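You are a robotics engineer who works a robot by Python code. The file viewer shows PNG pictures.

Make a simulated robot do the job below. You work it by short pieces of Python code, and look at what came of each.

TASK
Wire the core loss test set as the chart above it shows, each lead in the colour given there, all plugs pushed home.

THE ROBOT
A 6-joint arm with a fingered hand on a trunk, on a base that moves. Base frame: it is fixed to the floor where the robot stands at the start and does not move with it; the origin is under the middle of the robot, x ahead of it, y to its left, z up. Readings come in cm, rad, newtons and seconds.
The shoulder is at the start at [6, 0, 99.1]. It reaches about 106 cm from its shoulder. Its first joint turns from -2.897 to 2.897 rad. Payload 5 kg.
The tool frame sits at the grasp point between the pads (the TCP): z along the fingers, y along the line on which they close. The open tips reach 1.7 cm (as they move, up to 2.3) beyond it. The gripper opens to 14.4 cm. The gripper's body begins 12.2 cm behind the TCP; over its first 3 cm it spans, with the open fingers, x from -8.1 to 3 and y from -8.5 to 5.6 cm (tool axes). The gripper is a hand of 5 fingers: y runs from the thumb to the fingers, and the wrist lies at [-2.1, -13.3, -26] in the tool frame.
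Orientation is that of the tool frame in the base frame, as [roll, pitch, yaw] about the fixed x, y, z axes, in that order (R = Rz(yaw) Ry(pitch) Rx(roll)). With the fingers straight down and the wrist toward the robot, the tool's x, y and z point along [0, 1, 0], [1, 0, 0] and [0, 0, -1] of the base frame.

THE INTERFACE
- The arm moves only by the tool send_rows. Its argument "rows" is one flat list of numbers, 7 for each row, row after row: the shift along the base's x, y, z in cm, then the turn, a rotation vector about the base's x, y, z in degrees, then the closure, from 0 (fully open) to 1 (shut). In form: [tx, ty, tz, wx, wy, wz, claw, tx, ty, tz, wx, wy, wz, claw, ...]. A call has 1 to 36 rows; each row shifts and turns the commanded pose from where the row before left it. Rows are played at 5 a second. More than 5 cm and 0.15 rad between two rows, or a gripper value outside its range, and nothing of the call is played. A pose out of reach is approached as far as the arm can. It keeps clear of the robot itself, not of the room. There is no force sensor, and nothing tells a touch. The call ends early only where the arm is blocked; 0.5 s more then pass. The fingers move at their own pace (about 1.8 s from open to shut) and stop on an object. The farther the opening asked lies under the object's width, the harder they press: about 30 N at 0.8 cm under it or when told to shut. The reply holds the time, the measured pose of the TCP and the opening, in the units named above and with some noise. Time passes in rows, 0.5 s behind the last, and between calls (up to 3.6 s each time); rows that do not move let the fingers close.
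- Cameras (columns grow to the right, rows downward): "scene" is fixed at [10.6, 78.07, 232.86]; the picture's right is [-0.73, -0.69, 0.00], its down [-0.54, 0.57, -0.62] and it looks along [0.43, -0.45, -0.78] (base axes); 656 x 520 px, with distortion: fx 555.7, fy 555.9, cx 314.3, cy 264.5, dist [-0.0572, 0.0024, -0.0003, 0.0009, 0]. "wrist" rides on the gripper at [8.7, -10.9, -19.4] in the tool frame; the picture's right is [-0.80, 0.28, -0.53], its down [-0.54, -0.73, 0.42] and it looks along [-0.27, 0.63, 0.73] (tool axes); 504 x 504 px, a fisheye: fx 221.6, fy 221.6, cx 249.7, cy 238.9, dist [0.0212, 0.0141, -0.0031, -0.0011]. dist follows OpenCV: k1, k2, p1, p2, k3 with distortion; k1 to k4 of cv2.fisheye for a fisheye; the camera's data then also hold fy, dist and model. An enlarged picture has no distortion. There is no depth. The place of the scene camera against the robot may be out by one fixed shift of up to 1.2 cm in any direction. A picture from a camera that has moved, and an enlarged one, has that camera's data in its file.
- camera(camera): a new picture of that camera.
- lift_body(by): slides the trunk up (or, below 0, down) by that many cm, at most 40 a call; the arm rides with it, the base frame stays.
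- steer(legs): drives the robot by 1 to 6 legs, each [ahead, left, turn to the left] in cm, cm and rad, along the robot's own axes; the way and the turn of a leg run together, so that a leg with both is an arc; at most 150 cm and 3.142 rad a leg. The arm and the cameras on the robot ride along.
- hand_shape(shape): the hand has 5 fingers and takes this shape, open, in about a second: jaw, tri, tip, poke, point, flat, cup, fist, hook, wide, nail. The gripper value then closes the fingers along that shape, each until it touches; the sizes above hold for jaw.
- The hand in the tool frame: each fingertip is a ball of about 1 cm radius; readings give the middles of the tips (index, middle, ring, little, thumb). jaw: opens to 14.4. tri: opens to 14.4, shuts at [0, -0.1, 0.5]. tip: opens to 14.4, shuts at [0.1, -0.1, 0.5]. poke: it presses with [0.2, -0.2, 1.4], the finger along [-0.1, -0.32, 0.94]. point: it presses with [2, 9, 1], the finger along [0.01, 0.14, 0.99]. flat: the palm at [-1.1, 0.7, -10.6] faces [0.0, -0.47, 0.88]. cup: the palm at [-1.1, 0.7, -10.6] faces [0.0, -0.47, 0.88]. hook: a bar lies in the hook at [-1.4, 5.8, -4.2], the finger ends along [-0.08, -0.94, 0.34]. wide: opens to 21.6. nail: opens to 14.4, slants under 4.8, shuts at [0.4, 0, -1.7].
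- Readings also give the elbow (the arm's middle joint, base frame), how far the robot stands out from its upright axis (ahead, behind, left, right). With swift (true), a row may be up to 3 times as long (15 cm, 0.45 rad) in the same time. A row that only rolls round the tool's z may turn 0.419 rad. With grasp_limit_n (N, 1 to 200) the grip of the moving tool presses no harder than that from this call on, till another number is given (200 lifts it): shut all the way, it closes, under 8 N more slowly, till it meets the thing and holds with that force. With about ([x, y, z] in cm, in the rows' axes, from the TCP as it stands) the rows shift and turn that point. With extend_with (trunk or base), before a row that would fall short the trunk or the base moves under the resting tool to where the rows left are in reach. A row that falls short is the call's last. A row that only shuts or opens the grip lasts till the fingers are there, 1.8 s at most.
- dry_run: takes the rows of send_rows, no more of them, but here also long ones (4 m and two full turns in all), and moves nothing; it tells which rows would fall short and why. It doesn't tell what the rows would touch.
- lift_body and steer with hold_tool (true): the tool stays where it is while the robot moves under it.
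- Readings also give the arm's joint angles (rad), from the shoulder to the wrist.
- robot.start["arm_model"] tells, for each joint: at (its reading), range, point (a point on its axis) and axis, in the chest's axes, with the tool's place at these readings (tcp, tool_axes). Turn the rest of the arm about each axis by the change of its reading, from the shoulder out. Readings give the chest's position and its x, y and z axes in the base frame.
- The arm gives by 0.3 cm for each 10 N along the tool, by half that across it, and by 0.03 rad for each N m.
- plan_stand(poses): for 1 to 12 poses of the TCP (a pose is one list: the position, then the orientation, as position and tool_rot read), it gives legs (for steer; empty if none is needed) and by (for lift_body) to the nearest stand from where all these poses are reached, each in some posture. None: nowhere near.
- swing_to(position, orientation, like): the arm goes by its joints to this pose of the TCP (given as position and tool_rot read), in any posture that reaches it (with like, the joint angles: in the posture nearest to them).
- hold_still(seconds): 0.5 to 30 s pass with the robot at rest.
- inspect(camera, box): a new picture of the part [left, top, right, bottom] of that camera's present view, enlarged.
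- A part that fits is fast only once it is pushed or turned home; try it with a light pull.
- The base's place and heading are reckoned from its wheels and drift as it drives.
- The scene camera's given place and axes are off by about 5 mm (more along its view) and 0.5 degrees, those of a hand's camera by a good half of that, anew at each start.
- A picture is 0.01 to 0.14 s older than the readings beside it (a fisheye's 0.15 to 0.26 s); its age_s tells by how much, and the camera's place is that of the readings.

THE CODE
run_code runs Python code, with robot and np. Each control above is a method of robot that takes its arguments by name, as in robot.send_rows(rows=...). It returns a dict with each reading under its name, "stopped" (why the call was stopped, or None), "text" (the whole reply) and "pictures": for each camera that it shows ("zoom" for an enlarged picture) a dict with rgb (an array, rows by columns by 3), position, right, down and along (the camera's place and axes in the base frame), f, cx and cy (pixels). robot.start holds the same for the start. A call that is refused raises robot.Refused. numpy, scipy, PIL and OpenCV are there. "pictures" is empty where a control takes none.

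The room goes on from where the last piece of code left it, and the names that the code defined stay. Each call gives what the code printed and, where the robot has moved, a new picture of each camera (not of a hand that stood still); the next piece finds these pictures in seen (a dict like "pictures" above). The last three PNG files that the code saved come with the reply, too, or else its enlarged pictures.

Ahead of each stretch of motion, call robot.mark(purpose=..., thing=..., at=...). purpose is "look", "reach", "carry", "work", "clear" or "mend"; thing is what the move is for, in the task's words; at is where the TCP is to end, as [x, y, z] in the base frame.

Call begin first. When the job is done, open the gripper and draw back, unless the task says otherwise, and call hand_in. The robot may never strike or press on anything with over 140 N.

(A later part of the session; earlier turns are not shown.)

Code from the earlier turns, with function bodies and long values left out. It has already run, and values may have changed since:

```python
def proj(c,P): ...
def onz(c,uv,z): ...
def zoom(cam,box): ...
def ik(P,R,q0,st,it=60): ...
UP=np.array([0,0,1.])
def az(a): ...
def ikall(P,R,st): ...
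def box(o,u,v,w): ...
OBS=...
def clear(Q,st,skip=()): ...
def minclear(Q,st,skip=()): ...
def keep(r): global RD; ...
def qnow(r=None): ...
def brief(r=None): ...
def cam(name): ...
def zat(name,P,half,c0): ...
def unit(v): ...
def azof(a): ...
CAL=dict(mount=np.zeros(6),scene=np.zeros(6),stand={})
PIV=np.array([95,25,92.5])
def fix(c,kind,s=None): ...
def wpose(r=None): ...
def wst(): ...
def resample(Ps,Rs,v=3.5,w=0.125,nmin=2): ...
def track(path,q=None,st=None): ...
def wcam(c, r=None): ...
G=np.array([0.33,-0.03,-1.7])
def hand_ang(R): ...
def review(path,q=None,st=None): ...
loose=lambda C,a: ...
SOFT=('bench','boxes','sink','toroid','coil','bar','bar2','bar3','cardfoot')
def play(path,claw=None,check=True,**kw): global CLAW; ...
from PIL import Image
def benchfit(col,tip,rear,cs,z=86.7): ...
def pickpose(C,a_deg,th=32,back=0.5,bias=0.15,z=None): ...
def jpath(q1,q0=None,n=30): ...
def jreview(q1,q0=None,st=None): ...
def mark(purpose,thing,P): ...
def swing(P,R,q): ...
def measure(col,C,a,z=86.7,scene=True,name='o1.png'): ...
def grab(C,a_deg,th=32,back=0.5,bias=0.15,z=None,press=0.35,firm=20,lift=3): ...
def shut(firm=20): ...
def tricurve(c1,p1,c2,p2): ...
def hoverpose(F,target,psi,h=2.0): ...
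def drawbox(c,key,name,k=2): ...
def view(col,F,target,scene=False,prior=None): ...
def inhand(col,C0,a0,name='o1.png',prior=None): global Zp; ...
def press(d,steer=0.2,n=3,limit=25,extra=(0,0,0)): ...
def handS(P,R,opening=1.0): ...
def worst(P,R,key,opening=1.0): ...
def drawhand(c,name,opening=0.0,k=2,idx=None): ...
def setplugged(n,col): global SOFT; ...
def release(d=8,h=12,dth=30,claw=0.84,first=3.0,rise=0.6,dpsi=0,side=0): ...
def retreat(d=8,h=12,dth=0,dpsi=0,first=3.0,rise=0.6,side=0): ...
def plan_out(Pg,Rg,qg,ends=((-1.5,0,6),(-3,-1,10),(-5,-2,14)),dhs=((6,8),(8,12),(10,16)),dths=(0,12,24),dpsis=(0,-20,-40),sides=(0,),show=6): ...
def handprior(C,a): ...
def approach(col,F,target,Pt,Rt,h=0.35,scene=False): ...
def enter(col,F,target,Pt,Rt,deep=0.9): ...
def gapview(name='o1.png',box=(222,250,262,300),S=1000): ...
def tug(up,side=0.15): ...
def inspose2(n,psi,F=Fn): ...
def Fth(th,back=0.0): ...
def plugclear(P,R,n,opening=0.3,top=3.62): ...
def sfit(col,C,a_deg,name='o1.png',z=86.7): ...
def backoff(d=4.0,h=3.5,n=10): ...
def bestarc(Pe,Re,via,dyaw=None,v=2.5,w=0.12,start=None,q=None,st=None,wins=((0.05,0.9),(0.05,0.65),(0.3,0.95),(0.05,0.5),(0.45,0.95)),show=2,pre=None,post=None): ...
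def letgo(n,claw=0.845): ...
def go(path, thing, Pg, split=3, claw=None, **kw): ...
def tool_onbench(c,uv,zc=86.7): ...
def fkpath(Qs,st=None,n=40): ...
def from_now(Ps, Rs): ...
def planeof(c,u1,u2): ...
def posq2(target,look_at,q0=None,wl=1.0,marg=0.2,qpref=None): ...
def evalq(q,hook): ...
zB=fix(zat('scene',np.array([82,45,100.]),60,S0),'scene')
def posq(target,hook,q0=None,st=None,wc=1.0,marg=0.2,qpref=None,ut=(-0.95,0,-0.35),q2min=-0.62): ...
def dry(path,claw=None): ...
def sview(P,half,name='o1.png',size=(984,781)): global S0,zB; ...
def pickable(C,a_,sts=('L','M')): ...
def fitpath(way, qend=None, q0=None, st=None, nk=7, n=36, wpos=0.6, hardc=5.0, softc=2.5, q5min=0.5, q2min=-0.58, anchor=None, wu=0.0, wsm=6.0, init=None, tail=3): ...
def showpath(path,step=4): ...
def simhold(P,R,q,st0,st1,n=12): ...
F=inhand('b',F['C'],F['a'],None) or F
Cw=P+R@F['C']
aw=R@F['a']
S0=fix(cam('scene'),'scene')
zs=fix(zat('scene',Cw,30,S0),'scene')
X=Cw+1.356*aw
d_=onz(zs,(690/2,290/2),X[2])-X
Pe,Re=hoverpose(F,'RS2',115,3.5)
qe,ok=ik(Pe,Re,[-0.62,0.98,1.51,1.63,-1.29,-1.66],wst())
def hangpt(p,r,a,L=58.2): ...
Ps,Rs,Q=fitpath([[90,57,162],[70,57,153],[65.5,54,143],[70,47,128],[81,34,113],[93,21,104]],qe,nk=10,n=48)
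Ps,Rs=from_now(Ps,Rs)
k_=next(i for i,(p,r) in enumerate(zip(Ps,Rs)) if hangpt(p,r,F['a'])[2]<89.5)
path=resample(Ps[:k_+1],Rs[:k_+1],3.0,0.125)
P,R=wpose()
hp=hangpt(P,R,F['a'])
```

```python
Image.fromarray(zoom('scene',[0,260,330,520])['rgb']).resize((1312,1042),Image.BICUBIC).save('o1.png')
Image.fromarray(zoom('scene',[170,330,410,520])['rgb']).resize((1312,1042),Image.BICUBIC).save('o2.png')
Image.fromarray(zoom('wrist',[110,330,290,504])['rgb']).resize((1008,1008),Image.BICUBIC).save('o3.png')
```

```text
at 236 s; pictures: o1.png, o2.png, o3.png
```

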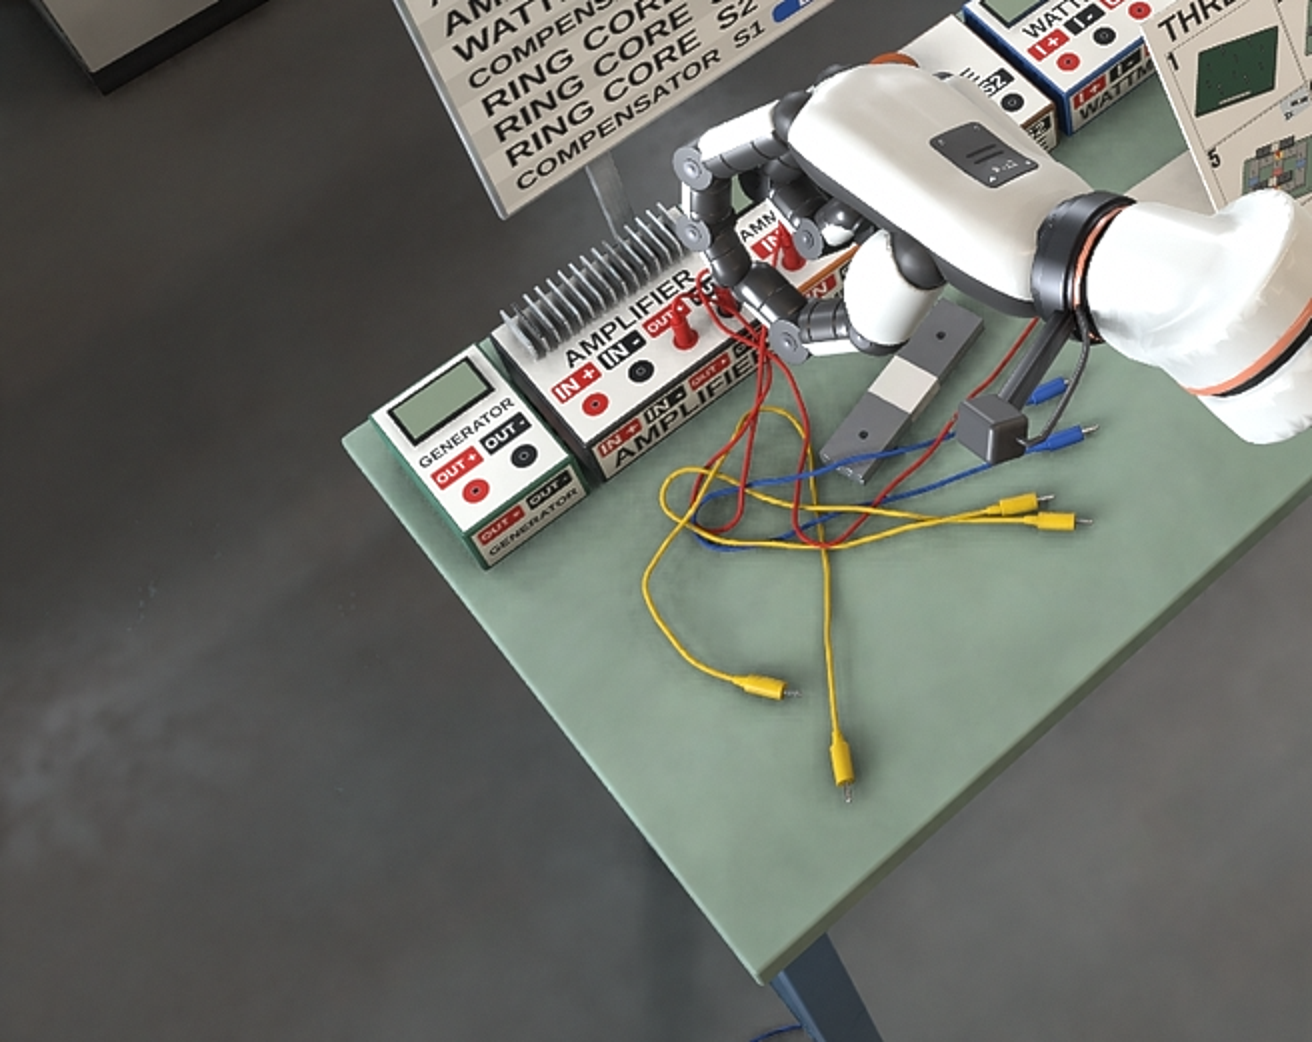

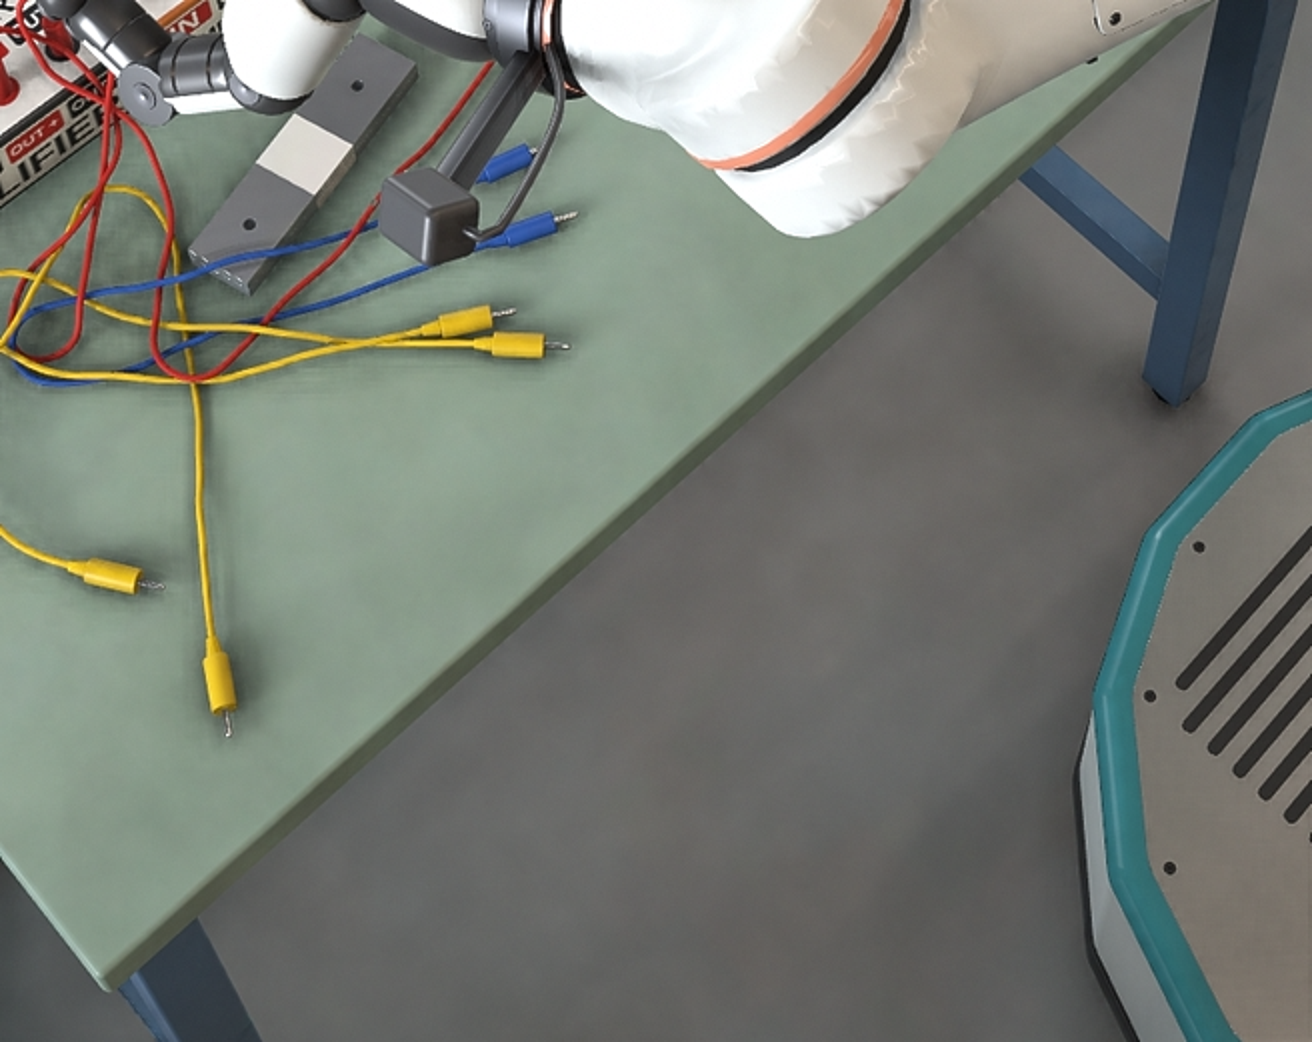

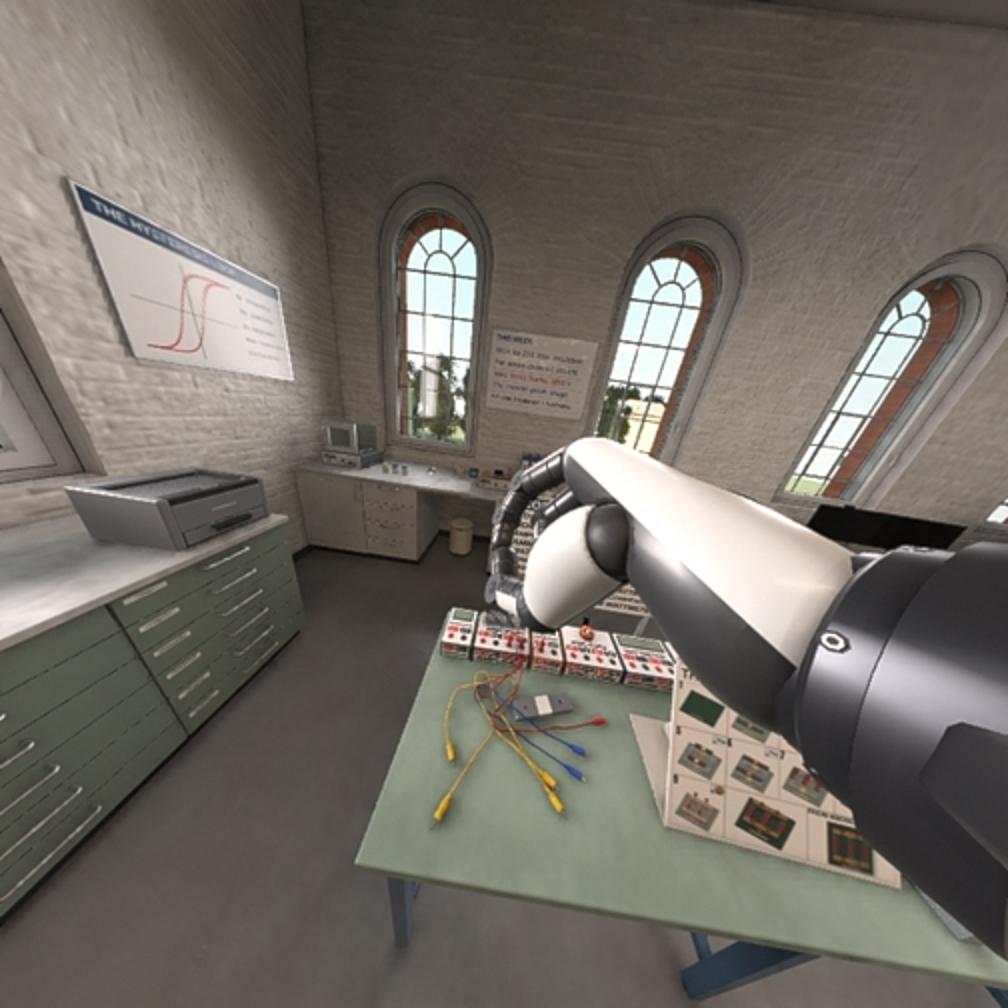

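```python
zB=fix(zoom('scene',[150,455,232,520]),'scene');Image.fromarray(zB['rgb']).resize((1312,1042),Image.BICUBIC).save('o1.png')
cw=wcam(cam('wrist'));print(onz(S0,(195,518),0.3),proj(cw,onz(S0,(195,518),0.3)))
zA=wcam(zoom('wrist',[140,420,220,500]));Image.fromarray((255*(zA['rgb']/255.)**0.7).astype(np.uint8)).resize((1008,1008),Image.BICUBIC).save('o2.png')
```

```text
[85.21 68.77  0.3 ] [197.41 454.23]
at 236 s; pictures: o1.png, o2.png
```

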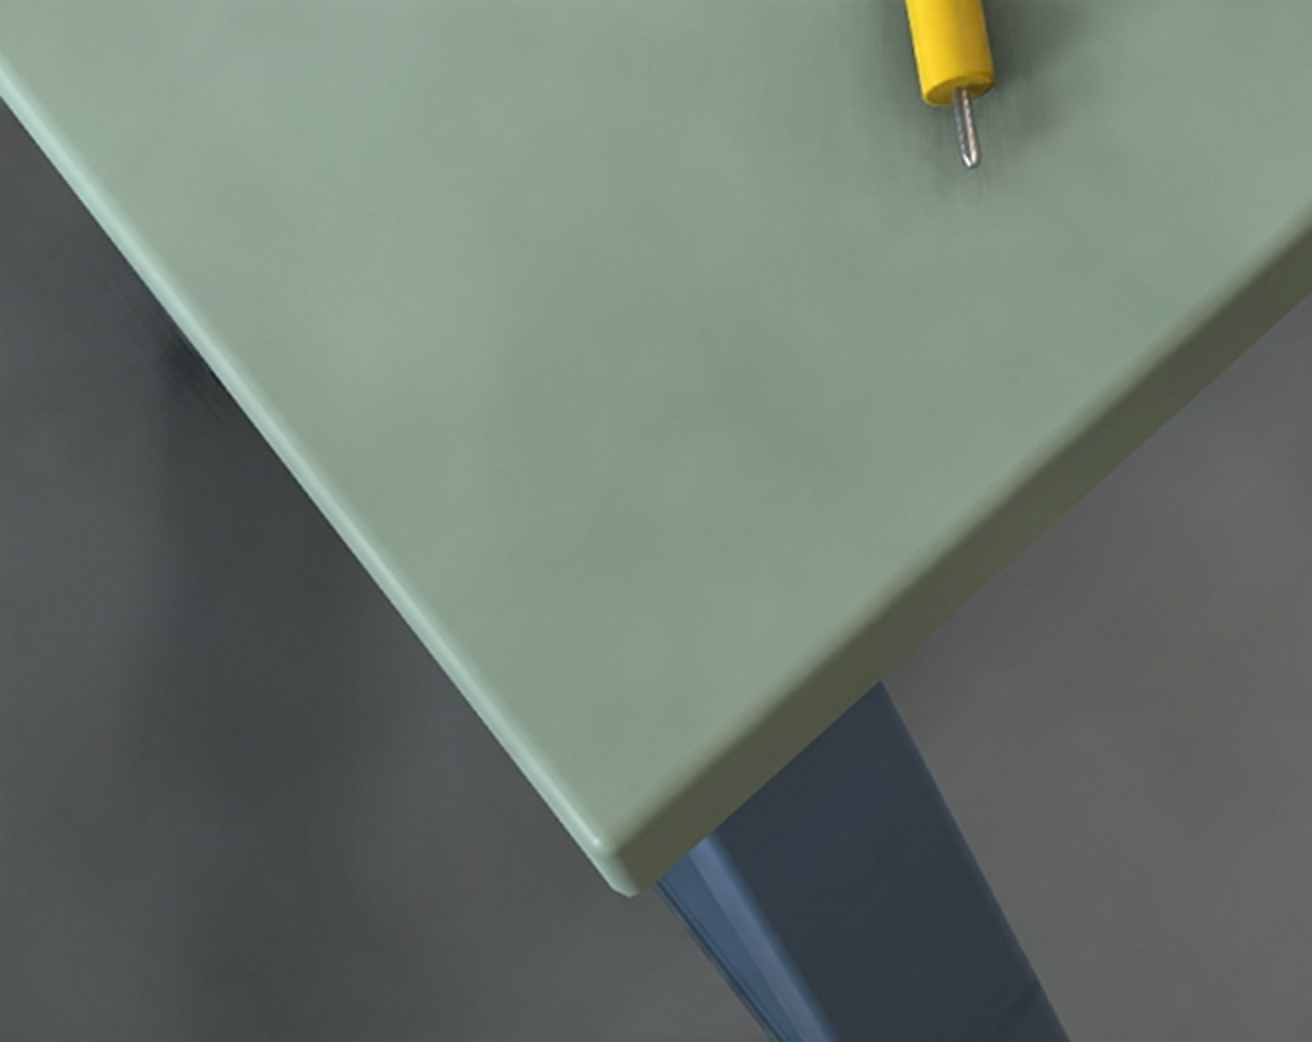

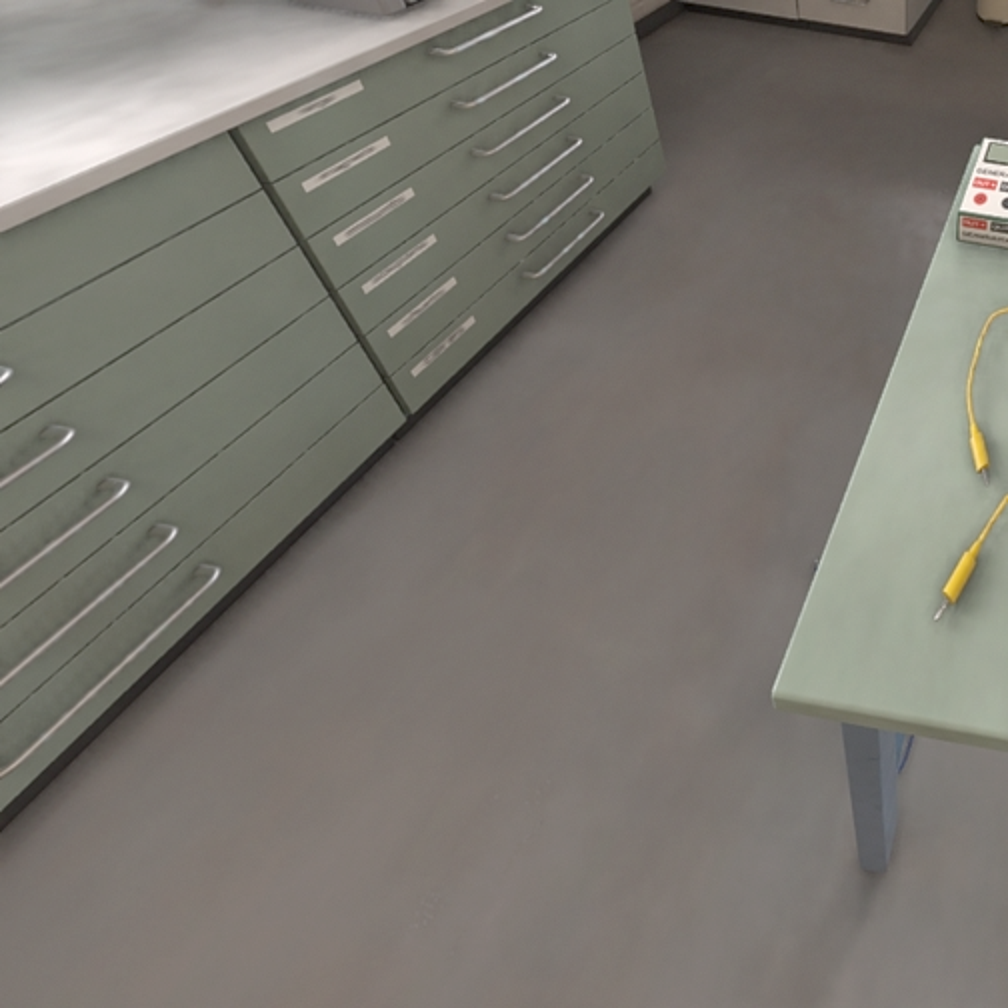

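```python
best=None
X=np.array([82,69,0.3])
for b in ([0,260,330,520],[0,200,400,520],[0,380,330,520],[60,400,330,520],[0,440,260,520],[0,0,656,520],[100,480,300,520],[0,480,400,520]):
    z=fix(zoom('scene',b),'scene');print(b,round(z['f']),proj(z,X).round(),proj(z,X+[0,6,0]).round(),z['rgb'].shape)
    if best is None or proj(z,X)[1]-0<proj(best,X)[1]: best=z
u,v=proj(best,X).astype(int);Image.fromarray(best['rgb'][max(0,v-70):v+70,max(0,u-90):u+90]).resize((1080,int(6*(min(521,v+70)-max(0,v-70)))),Image.BICUBIC).save('o1.png')
uv=proj(cw,np.array([75,66,5.]));zA=wcam(zoom('wrist',[uv[0]-22,uv[1]-22,uv[0]+22,uv[1]+22]));Image.fromarray((255*(zA['rgb']/255.)**0.7).astype(np.uint8)).resize((1008,1008),Image.BICUBIC).save('o2.png')
```

```text
[0, 260, 330, 520] 1069 [401. 518.] [378. 542.] (521, 656, 3)
[0, 200, 400, 520] 877 [332. 521.] [313. 540.] (521, 656, 3)
[0, 380, 330, 520] 1069 [401. 485.] [378. 509.] (521, 656, 3)
[60, 400, 330, 520] 1315 [342. 477.] [313. 506.] (521, 656, 3)
[0, 440, 260, 520] 1347 [506. 476.] [476. 506.] (521, 656, 3)
[0, 0, 656, 520] 537 [202. 520.] [190. 532.] (521, 656, 3)
[100, 480, 300, 520] 1779 [329. 462.] [289. 501.] (521, 656, 3)
[0, 480, 400, 520] 885 [332. 492.] [312. 511.] (521, 656, 3)
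at 236 s; pictures: o1.png, o2.png
```

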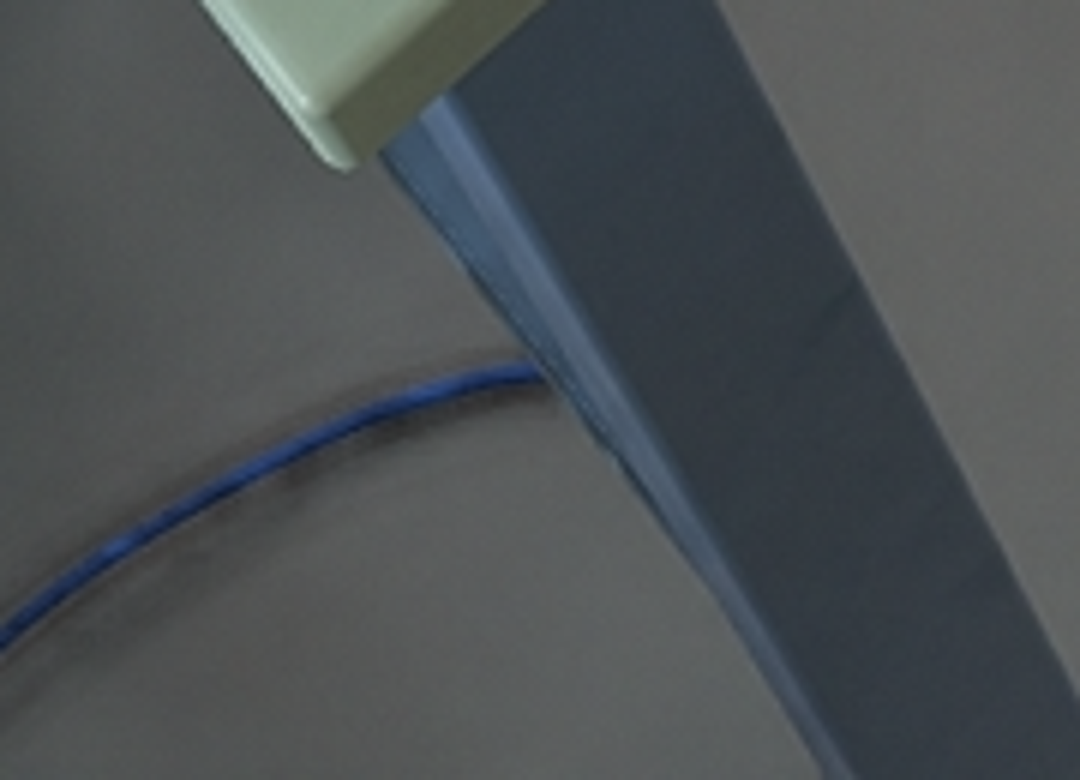

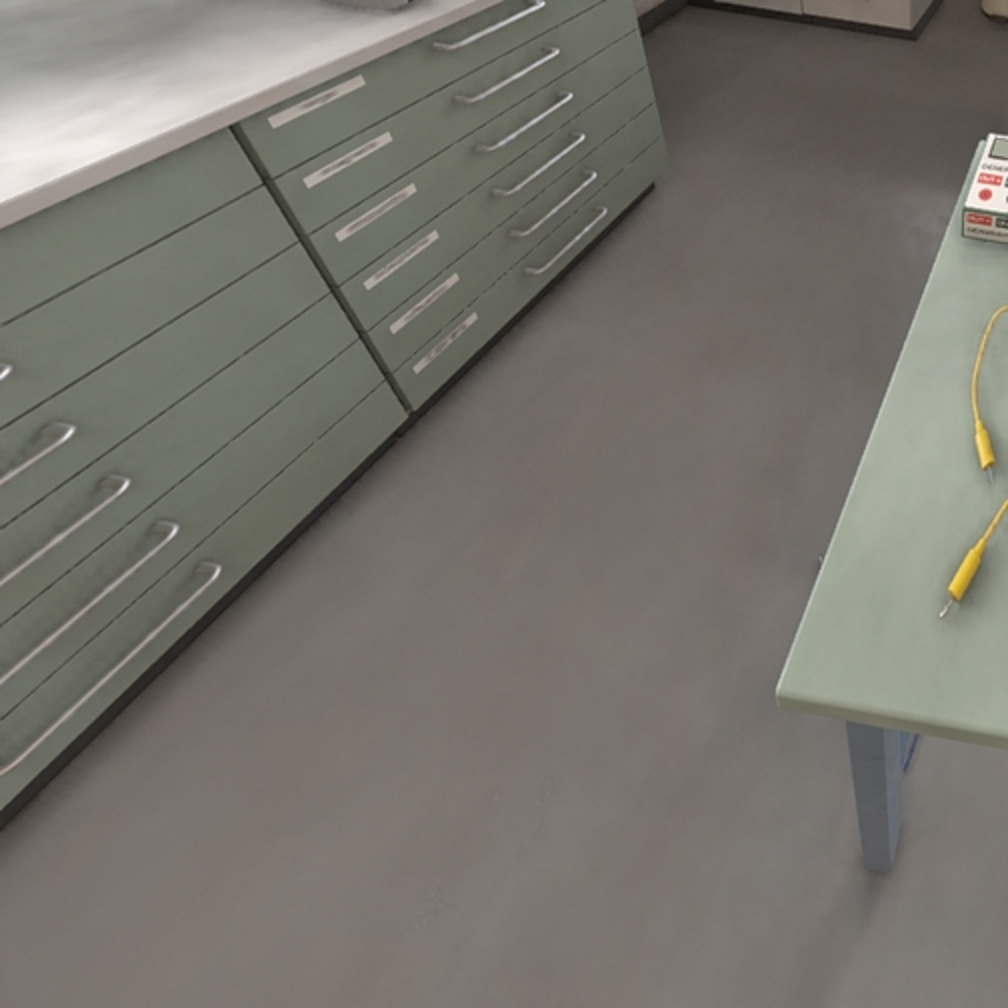

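```python
k=2
for nm,uv in (('cab far corner',(655,187)),('cab joint',(408,428)),('cab near',(0,828)),('front leg foot',(880,868)),('blue bit',(908,765))): print(nm,onz(zA,np.array(uv)/k,0.))
u,v=proj(best,X).astype(int)
for uv in ((545,372),(400,405),(230,480),(0,640)): print('cord',onz(best,(u-90+uv[0]/6,v-70+uv[1]/6),0.2))
zl=fix(zoom('scene',[170,330,410,520]),'scene');print('mid leg foot',onz(zl,(1175/2,395/2),0.),'corner',onz(zl,(105/2,975/2),86.1))
Image.fromarray(cw['rgb']).resize((1008,1008),Image.BICUBIC).save('o1.png');print(robot.start['text'][:1500])
```

```text
cab far corner [160.43 181.66   0.  ]
cab joint [102.18 183.33   0.  ]
cab near [ 61.07 184.28   0.  ]
front leg foot [65.72 67.77  0.  ]
blue bit [73.49 66.83  0.  ]
cord [82.81 68.36  0.2 ]
cord [84.43 70.79  0.2 ]
cord [85.78 74.05  0.2 ]
cord [86.71 79.07  0.2 ]
mid leg foot [ 62.36 -22.27   0.  ] corner [60.78 71.8  86.1 ]
t: 0.0
position: [53.54, -5.98, 119.2]
tool_rot: [3.141, 0.001, 1.569]
gripper_width: 14.36
shape: jaw
fingertips: [[0.84, 8.05, 0.44], [-1.58, 8.17, 0.62], [-3.88, 8.28, 0.02], [-6.13, 7.96, -2.62], [0.02, -8.25, 0.4]]
joint angles: [0.234, -0.241, 0.0, 1.641, -0.213, 1.314, -0.625]
elbow: [1.55, 1.17, 134.37]
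trunk travel left (down, up): [-40.0, 19.0]
robot x, y, heading: [-0.08, -0.02, -0.0]
stands out: [64.3, 31.9, 31.9, 31.9]
chest position: [-0.07, 0.03, 99.08]
chest axes: [[1.0, 0.0, -0.0004], [0.0, 1.0, -0.0003], [0.0004, 0.0003, 1.0]]
at 236 s; pictures: o1.png
```

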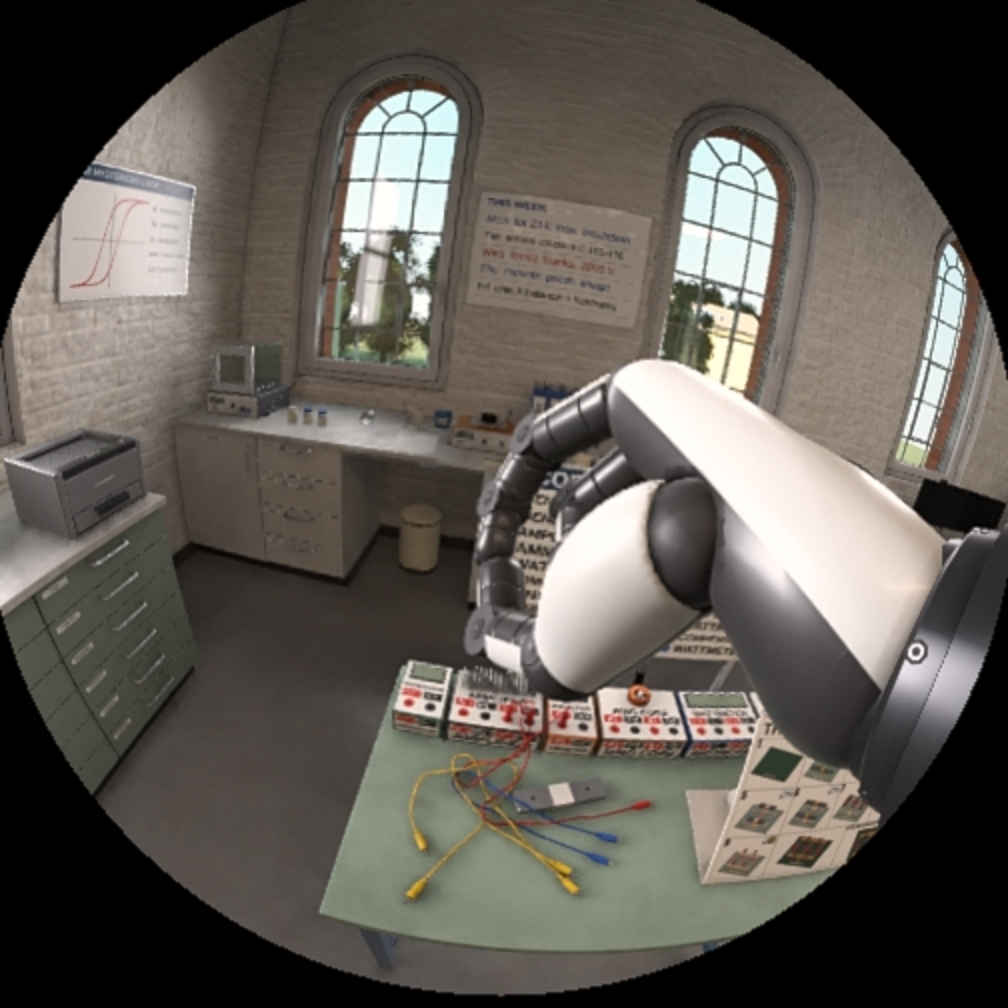

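```python
Xd=onz(zA,np.array([820,562])/2,0.6);print(Xd,cw['position'])
zA2=wcam(zat('wrist',Xd,40,cw));u,v=proj(zA2,Xd).astype(int);print(u,v)
Image.fromarray((255*(zA2['rgb'][v-40:v+40,u-40:u+40]/255.)**0.7).astype(np.uint8)).resize((640,640),Image.BICUBIC).save('o1.png')
for b in ([0,500,200,520],[0,510,300,520],[0,515,400,520],[50,510,250,520]):
    z=fix(zoom('scene',b),'scene');print(b,round(z['f']),proj(z,Xd).round(),proj(z,np.array([87,88,0.])).round())
z=fix(zoom('scene',[0,510,300,520]),'scene');Image.fromarray((255*(z['rgb']/255.)**0.7).astype(np.uint8)).resize((1312,1042),Image.BICUBIC).save('o2.png')
```

```text
[91.88 91.03  0.6 ] [ 47.66  56.05 157.95]
423 273
[0, 500, 200, 520] 1741 [458. 543.] [504. 555.]
[0, 510, 300, 520] 1173 [308. 536.] [339. 544.]
[0, 515, 400, 520] 885 [233. 532.] [256. 538.]
[50, 510, 250, 520] 1764 [294. 543.] [341. 555.]
at 236 s; pictures: o1.png, o2.png
```

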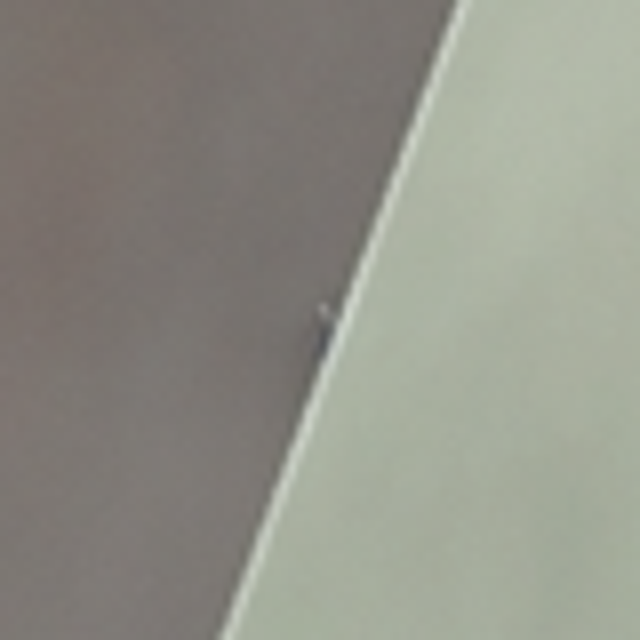

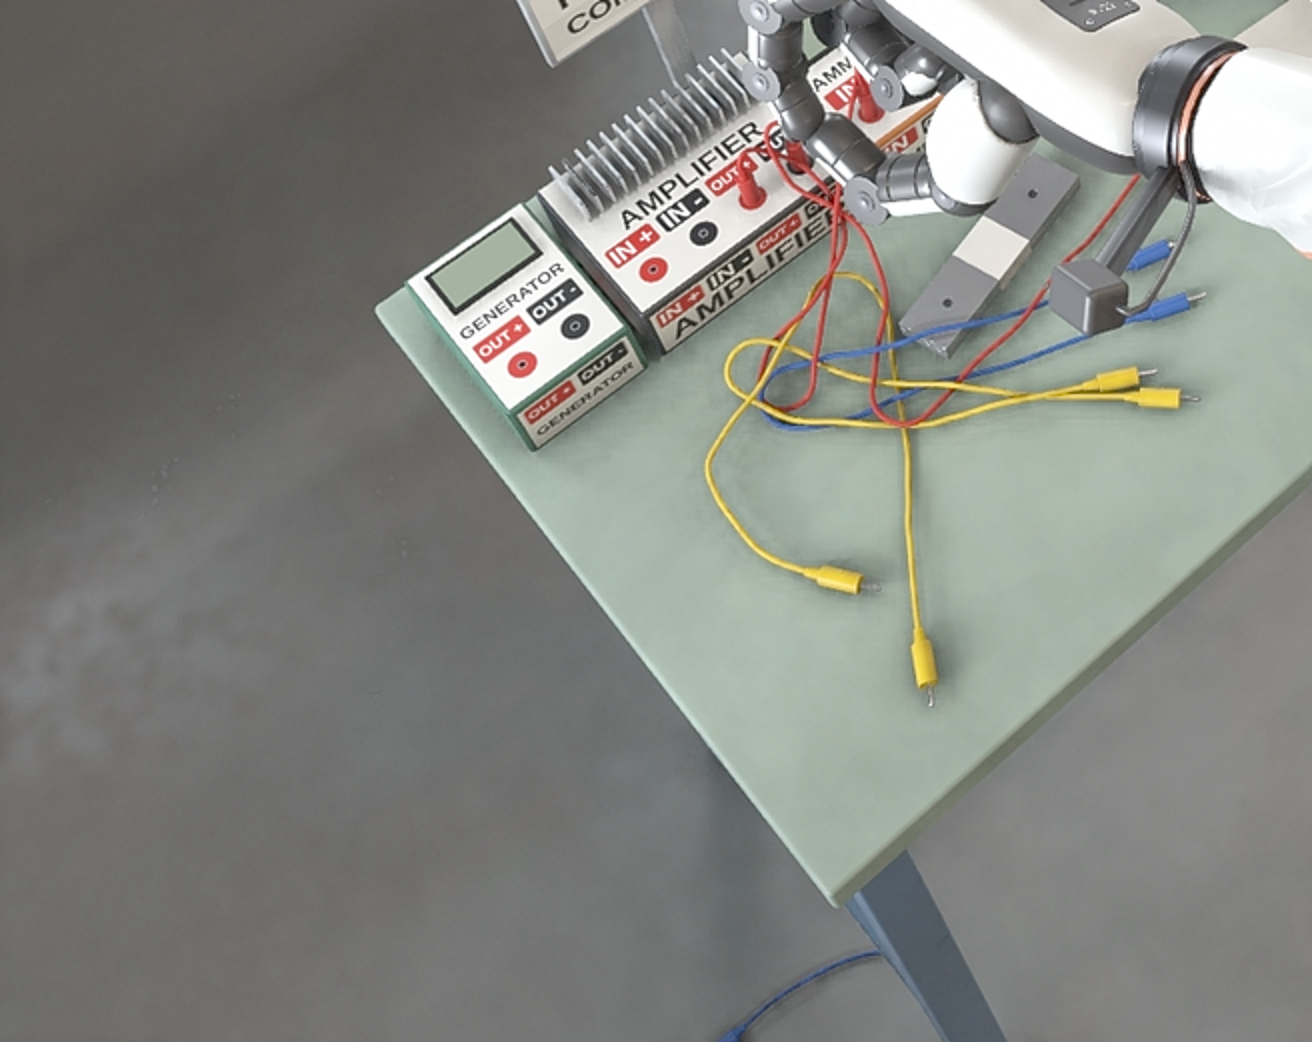

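```python
print(onz(z,(368,516),0.6))
Xp=onz(z,(364,520),0.6);res=[]
for x0 in (0,30,60,90):
    for wd in (160,220,280,360):
        zz=fix(zoom('scene',[x0,514,x0+wd,520]),'scene');res.append((521-proj(zz,Xp)[1])/zz['f']*260);print(x0,wd,round(res[-1],1),end='; ')
        if res[-1]>=max(res): zb=zz
u,v=proj(zb,Xp).astype(int);Image.fromarray((255*(zb['rgb'][v-80:,max(0,u-90):u+110]/255.)**0.7).astype(np.uint8)).resize((1200,6*(521-v+80)),Image.BICUBIC).save('o1.png')
```

```text
[86.81 81.69  0.6 ]
0 160 0.2; 0 220 0.2; 0 280 0.2; 0 360 0.2; 30 160 0.2; 30 220 0.2; 30 280 0.2; 30 360 0.2; 60 160 0.2; 60 220 0.2; 60 280 0.2; 60 360 0.2; 90 160 0.2; 90 220 0.2; 90 280 0.2; 90 360 0.2;
at 236 s; pictures: o1.png
```

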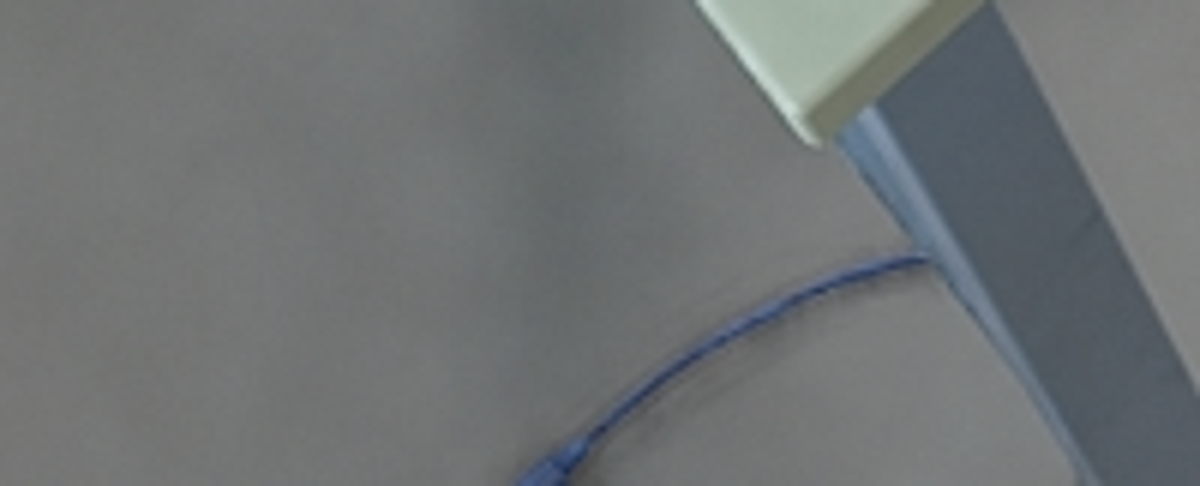

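```python
print(OBS['bench'])
OBS['leg']=box([62.5,64.5,0],[6,0,0],[0,6,0],[0,0,84]);OBS['endframe']=box([62.5,63.5,10],[47,0,0],[0,6,0],[0,0,74])
OBS['floor']=box([-200,-300,-5],[500,0,0],[0,600,0],[0,0,5]);OBS['top']=box([60.6,71.9,81],[-5,-230,0],[50,0,0],[0,0,3])
SOFT=SOFT+('floor',)
Cf=np.array([90,89,0.6])
for st in ([20,87,76,0.01],[20,92,76,0.01],[24,95,76,0.01],[20,90,66,0.01]):
    print(st)
    for C_,a_ in ((Cf,50),(np.array([87,83,0.6]),80)):
        P_,R_=pickpose(C_,a_,z=1.35);print('  floor',a_,[(minclear(q[None],st,SOFT),q.round(2).tolist()) for q in ikall(P_,R_,st)])
    s2=[st[0],st[1],116,0.01];P_,R_=hoverpose(Fth(27,.3),'RS2',115,-1.39);print('  RS2',[(minclear(q[None],s2,SOFT),q.round(2).tolist()) for q in ikall(P_,R_,s2)])
    P_,R_=pickpose(np.array([66,49,86.7]),135);print('  pick',[(minclear(q[None],s2,SOFT),q.round(2).tolist()) for q in ikall(P_,R_,s2)])
```

```text
(array([60.5, 73. , 80. ]), array([[-0.04, -1.  ,  0.  ],
       [ 1.  , -0.04,  0.  ],
       [ 0.  ,  0.  ,  1.  ]]), array([245.17,  53.04,   6.05]))
[20, 87, 76, 0.01]
  floor 50 [(('leg', 5.3), [0.04, 1.92, 1.02, 0.26, -0.73, 0.97])]
  floor 80 [(('endframe', -6.3), [0.37, 1.99, 0.81, -0.93, -0.73, 1.42]), (('endframe', -6.3), [0.37, 1.99, 0.81, 1.84, 0.73, -2.1])]
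  RS2 []
  pick [(('top', 2.3), [0.96, 1.22, 0.89, -1.9, -2.05, 2.15]), (('top', 2.3), [0.96, 1.22, 0.89, -0.14, 2.05, -2.37])]
[20, 92, 76, 0.01]
  floor 50 [(('leg', 5.3), [0.15, 1.93, 1.0, 0.11, -0.71, 1.01])]
  floor 80 [(('endframe', -6.3), [0.46, 2.04, 0.68, -1.14, -0.73, 1.56]), (('endframe', -6.2), [0.46, 2.04, 0.68, 1.63, 0.73, -1.96])]
  RS2 []
  pick [(('top', 2.3), [1.0, 1.48, 0.4, -1.67, -2.41, 2.47]), (('top', 2.3), [1.0, 1.47, 0.41, -0.36, 2.41, -2.5])]
[24, 95, 76, 0.01]
  floor 50 [(('leg', 5.3), [0.24, 1.9, 1.13, 0.06, -0.83, 1.05]), (('leg', 8.2), [0.24, 1.9, 1.13, 2.76, 0.83, -2.53])]
  floor 80 [(('endframe', -6.3), [0.56, 1.99, 0.81, -1.11, -0.8, 1.46]), (('endframe', -6.3), [0.56, 1.99, 0.81, 1.62, 0.8, -2.09])]
  RS2 []
  pick []
[20, 90, 66, 0.01]
  floor 50 [(('leg', 5.3), [0.11, 1.6, 1.42, 0.2, -0.82, 1.02])]
  floor 80 [(('endframe', -6.3), [0.43, 1.65, 1.23, -0.88, -0.79, 1.32]), (('endframe', -6.3), [0.43, 1.65, 1.23, 1.85, 0.79, -2.23])]
  RS2 []
  pick [(('top', 2.3), [0.99, 1.34, 0.67, -1.81, -2.21, 2.28]), (('top', 2.3), [0.99, 1.34, 0.67, -0.24, 2.21, -2.42])]
at 236 s; pictures: none, as the robot has not moved
```

```python
SOFT=SOFT+('top',)
mark('mend','blue lead that fell to the floor',[90,89,1])
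keep(robot.steer(legs=[[1.0,102.5,0]]));brief();print(RD['robot x, y, heading'],RD['stopped'])
STAND=3;CAL['stand'][3]=np.array([0.,0.5,0,0,0,0])
keep(robot.lift_body(by=-40));brief()
cw=wcam(cam('wrist'));print(proj(cw,Cf));zA=wcam(zat('wrist',Cf,50,cw));Image.fromarray((255*(zA['rgb']/255.)**0.7).astype(np.uint8)).resize((900,900),Image.BICUBIC).save('o1.png')
```

```text
t 241.6 stop None pos [64.59, 156.12, 145.16] rot [2.552, -0.513, 1.69] w 0.0 tips [1.02, 0.51, -1.75] [0.19, -0.89, -1.84] q [-1.28  0.29  1.18  2.31 -1.26 -0.96] st [ 19.88  91.76 116.1    0.02]
[19.54, 91.6, 0.024] None
t 247.0 stop None pos [64.54, 156.37, 105.16] rot [2.554, -0.514, 1.69] w 0.0 tips [1.02, 0.51, -1.75] [0.19, -0.89, -1.84] q [-1.28  0.3   1.18  2.32 -1.26 -0.96] st [19.85 91.77 76.02  0.02]
[350.82 428.8 ]
at 247 s; pictures: scene, wrist, o1.png
```

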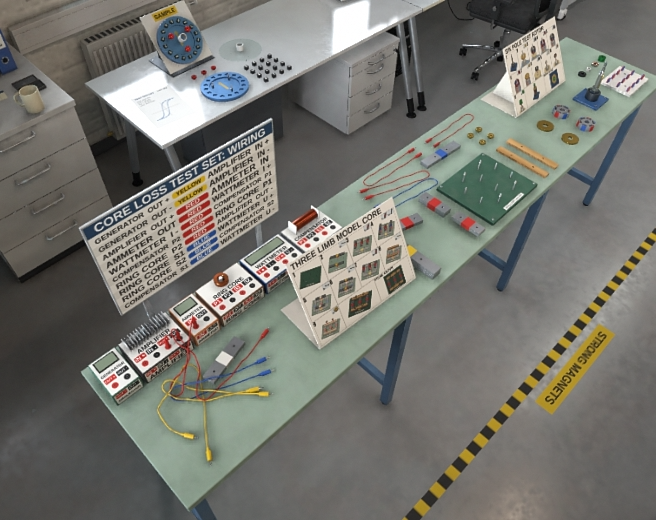

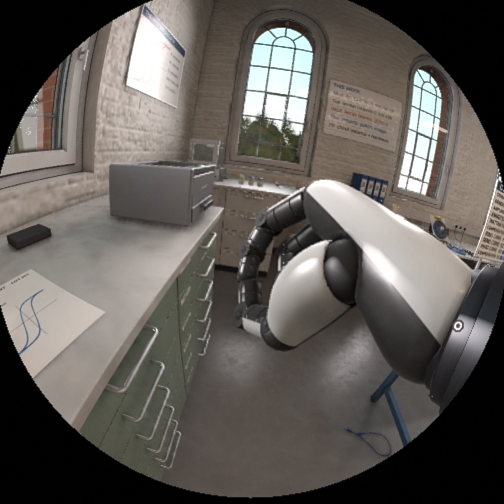

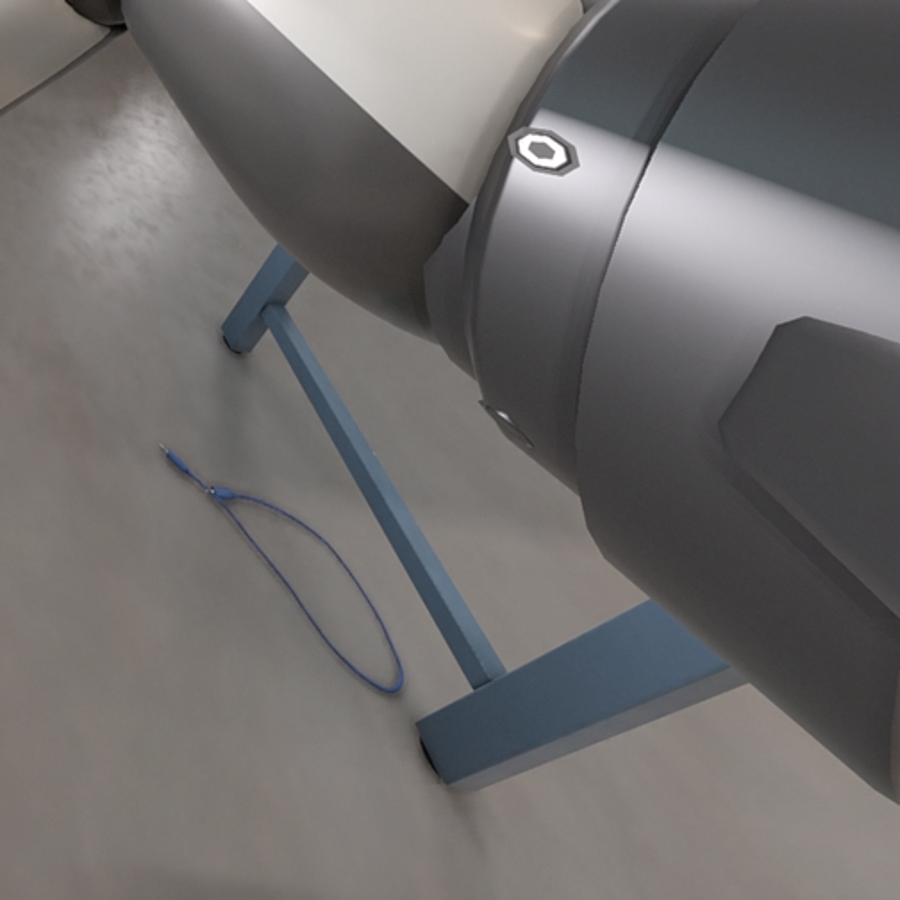

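```python
zA=wcam(zat('wrist',np.array([88,86,0.]),40,cw));u,v=proj(zA,np.array([88,86,0.])).astype(int);x0,y0=max(0,u-50),v-50
I=Image.fromarray((255*(zA['rgb'][y0:y0+100,x0:x0+100]/255.)**0.7).astype(np.uint8)).resize((1000,1000),Image.BICUBIC);I.save('o1.png');print(x0,y0)
```

```text
44 205
at 247 s; pictures: o1.png
```

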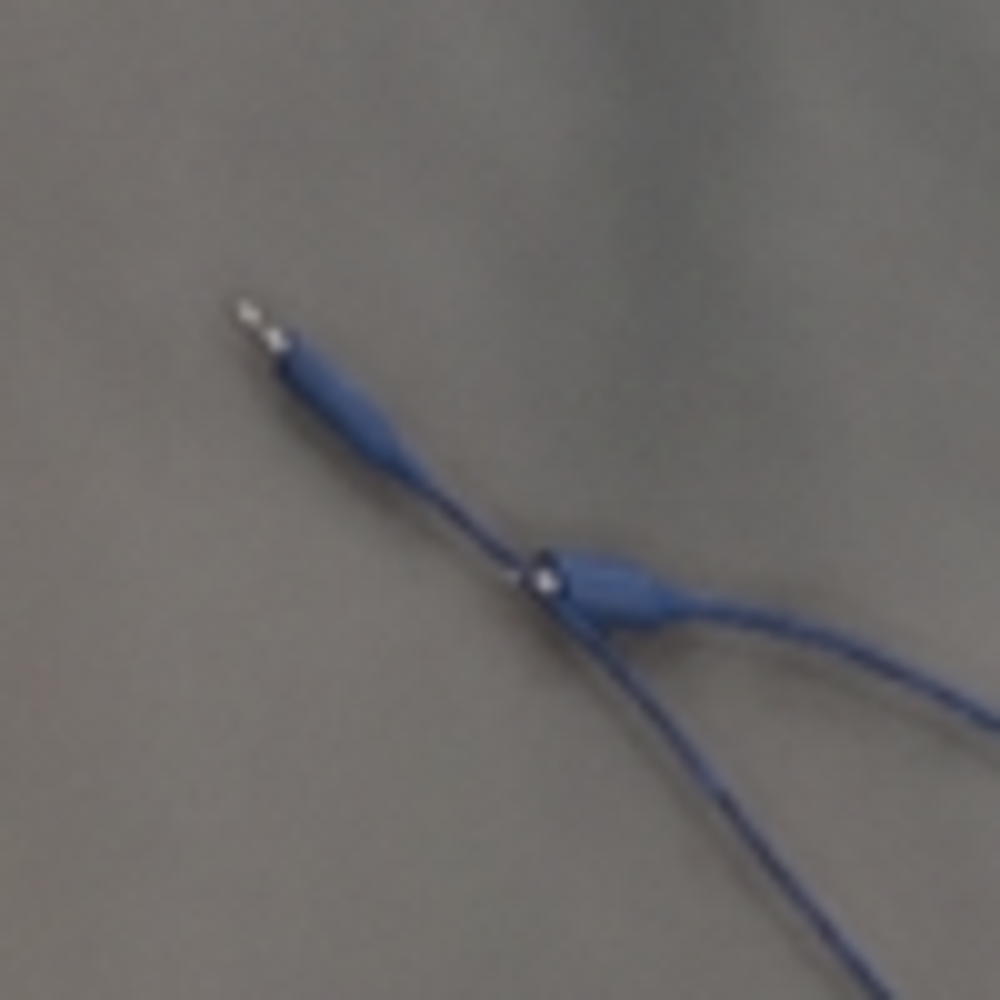

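```python
f=lambda u,v,z_=0.6:onz(zA,(x0+u/10-.5,y0+v/10-.5),z_)
tip2,rear2,tip1,rear1=f(240,302),f(415,478),f(500,575),f(690,605);print(tip2,rear2,azof(tip2-rear2),tip1,rear1,azof(tip1-rear1))
a2=azof(tip2-rear2);C2=tip2-2.75*az(a2);C1=tip1-2.75*az(azof(tip1-rear1))
def plugdist(P,R,C,a_,opening=1.0):
    S,r=handS(P,R,opening);d=S-C;t=np.clip(d@az(a_),-1.36,1.36);c=np.linalg.norm(d-np.outer(t,az(a_)),axis=1)-0.6-r;return round(float(c.min()),2),int(c.argmin())
for a_ in (a2,a2-10,a2+10):
    for th in (32,28):
        P_,R_=pickpose(C2,a_,th,z=1.35);print(round(a_),th,plugdist(P_,R_,C1,azof(tip1-rear1)),[(minclear(q[None],wst(),SOFT),q.round(2).tolist()) for q in ikall(P_,R_,wst())])
```

```text
[91.23 92.36  0.6 ] [88.12 88.84  0.6 ] 48.54641221559778 [86.46 87.35  0.6 ] [86.44 81.93  0.6 ] 89.7732573684987
49 32 (-0.04, 18) [(('leg', 7.1), [0.14, 1.92, 1.03, 0.19, -0.74, 0.99])]
49 28 (0.32, 18) [(('leg', 8.2), [0.11, 1.89, 1.05, 0.28, -0.68, 0.87])]
39 32 (-0.11, 16) [(('endframe', 11.1), [0.05, 1.92, 1.05, 0.51, -0.76, 0.93])]
39 28 (0.28, 16) [(('endframe', 11.0), [0.03, 1.89, 1.05, 0.6, -0.7, 0.79])]
59 32 (-0.56, 18) [(('leg', 3.5), [0.21, 1.94, 0.97, -0.14, -0.7, 1.08]), (('leg', 6.6), [0.21, 1.94, 0.98, 2.64, 0.7, -2.42])]
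59 28 (-0.09, 18) [(('leg', 4.8), [0.18, 1.91, 1.01, -0.05, -0.65, 0.96]), (('leg', 7.8), [0.18, 1.91, 1.01, 2.75, 0.65, -2.52])]
at 247 s; pictures: none, as the robot has not moved
```

```python
OBS['cab']=box([-50,179,0],[215,0,0],[0,60,0],[0,0,115])
Pg,Rg=pickpose(C2,47,28,z=1.35);q1,ok=ik(Pg+[-1,0,7],Rg,[0.11,1.8,1.1,0.28,-0.68,0.87],wst());q0=qnow()
qm=(q0+q1)/2+[-0.25,0,0,0,0,0]
Ps,Rs=from_now(*fkpath([q0,qm,q1],n=60));path=resample(Ps,Rs,4.5,0.14);review(path);print([p.round(0) for p,r in path[::6]])
Q,ok=track(path);c=clear(Q,wst());assert min(c['bench'].min(),c['top'].min())>4 and dry(path)
play(path+[path[-1]],0.845)
Ff=measure('b',C2,az(a2),z=0.6,scene=False)
```

```text
ok True 38 / 38 qend [ 0.1   1.66  1.37  0.34 -0.79  0.91] min|q5| 0.79 maxstep [0.04 0.05 0.01 0.07 0.02 0.07] lim 0.40 {'floor': 7.3}
[array([ 65., 157., 105.]), array([ 83., 156.,  90.]), array([ 97., 147.,  73.]), array([106., 134.,  55.]), array([107., 118.,  37.]), array([101., 102.,  20.]), array([89., 91.,  7.])]
t 256.1 stop None pos [88.11, 89.84, 6.57] rot [3.138, -0.49, 0.82] w 2.28 tips [0.4, 2.13, -1.7] [0.29, -2.28, -1.83] q [ 0.1   1.66  1.38  0.35 -0.8   0.91] st [19.96 91.57 76.13  0.02]
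  err [-0.19 -0.06 -0.14] [-1. -3. -2.] rows 39
b C [89.15 90.52  0.6 ] a [0.59 0.81 0.  ] az 54.1 [3] [0.23]
at 256 s; pictures: scene, wrist, o1.png
```

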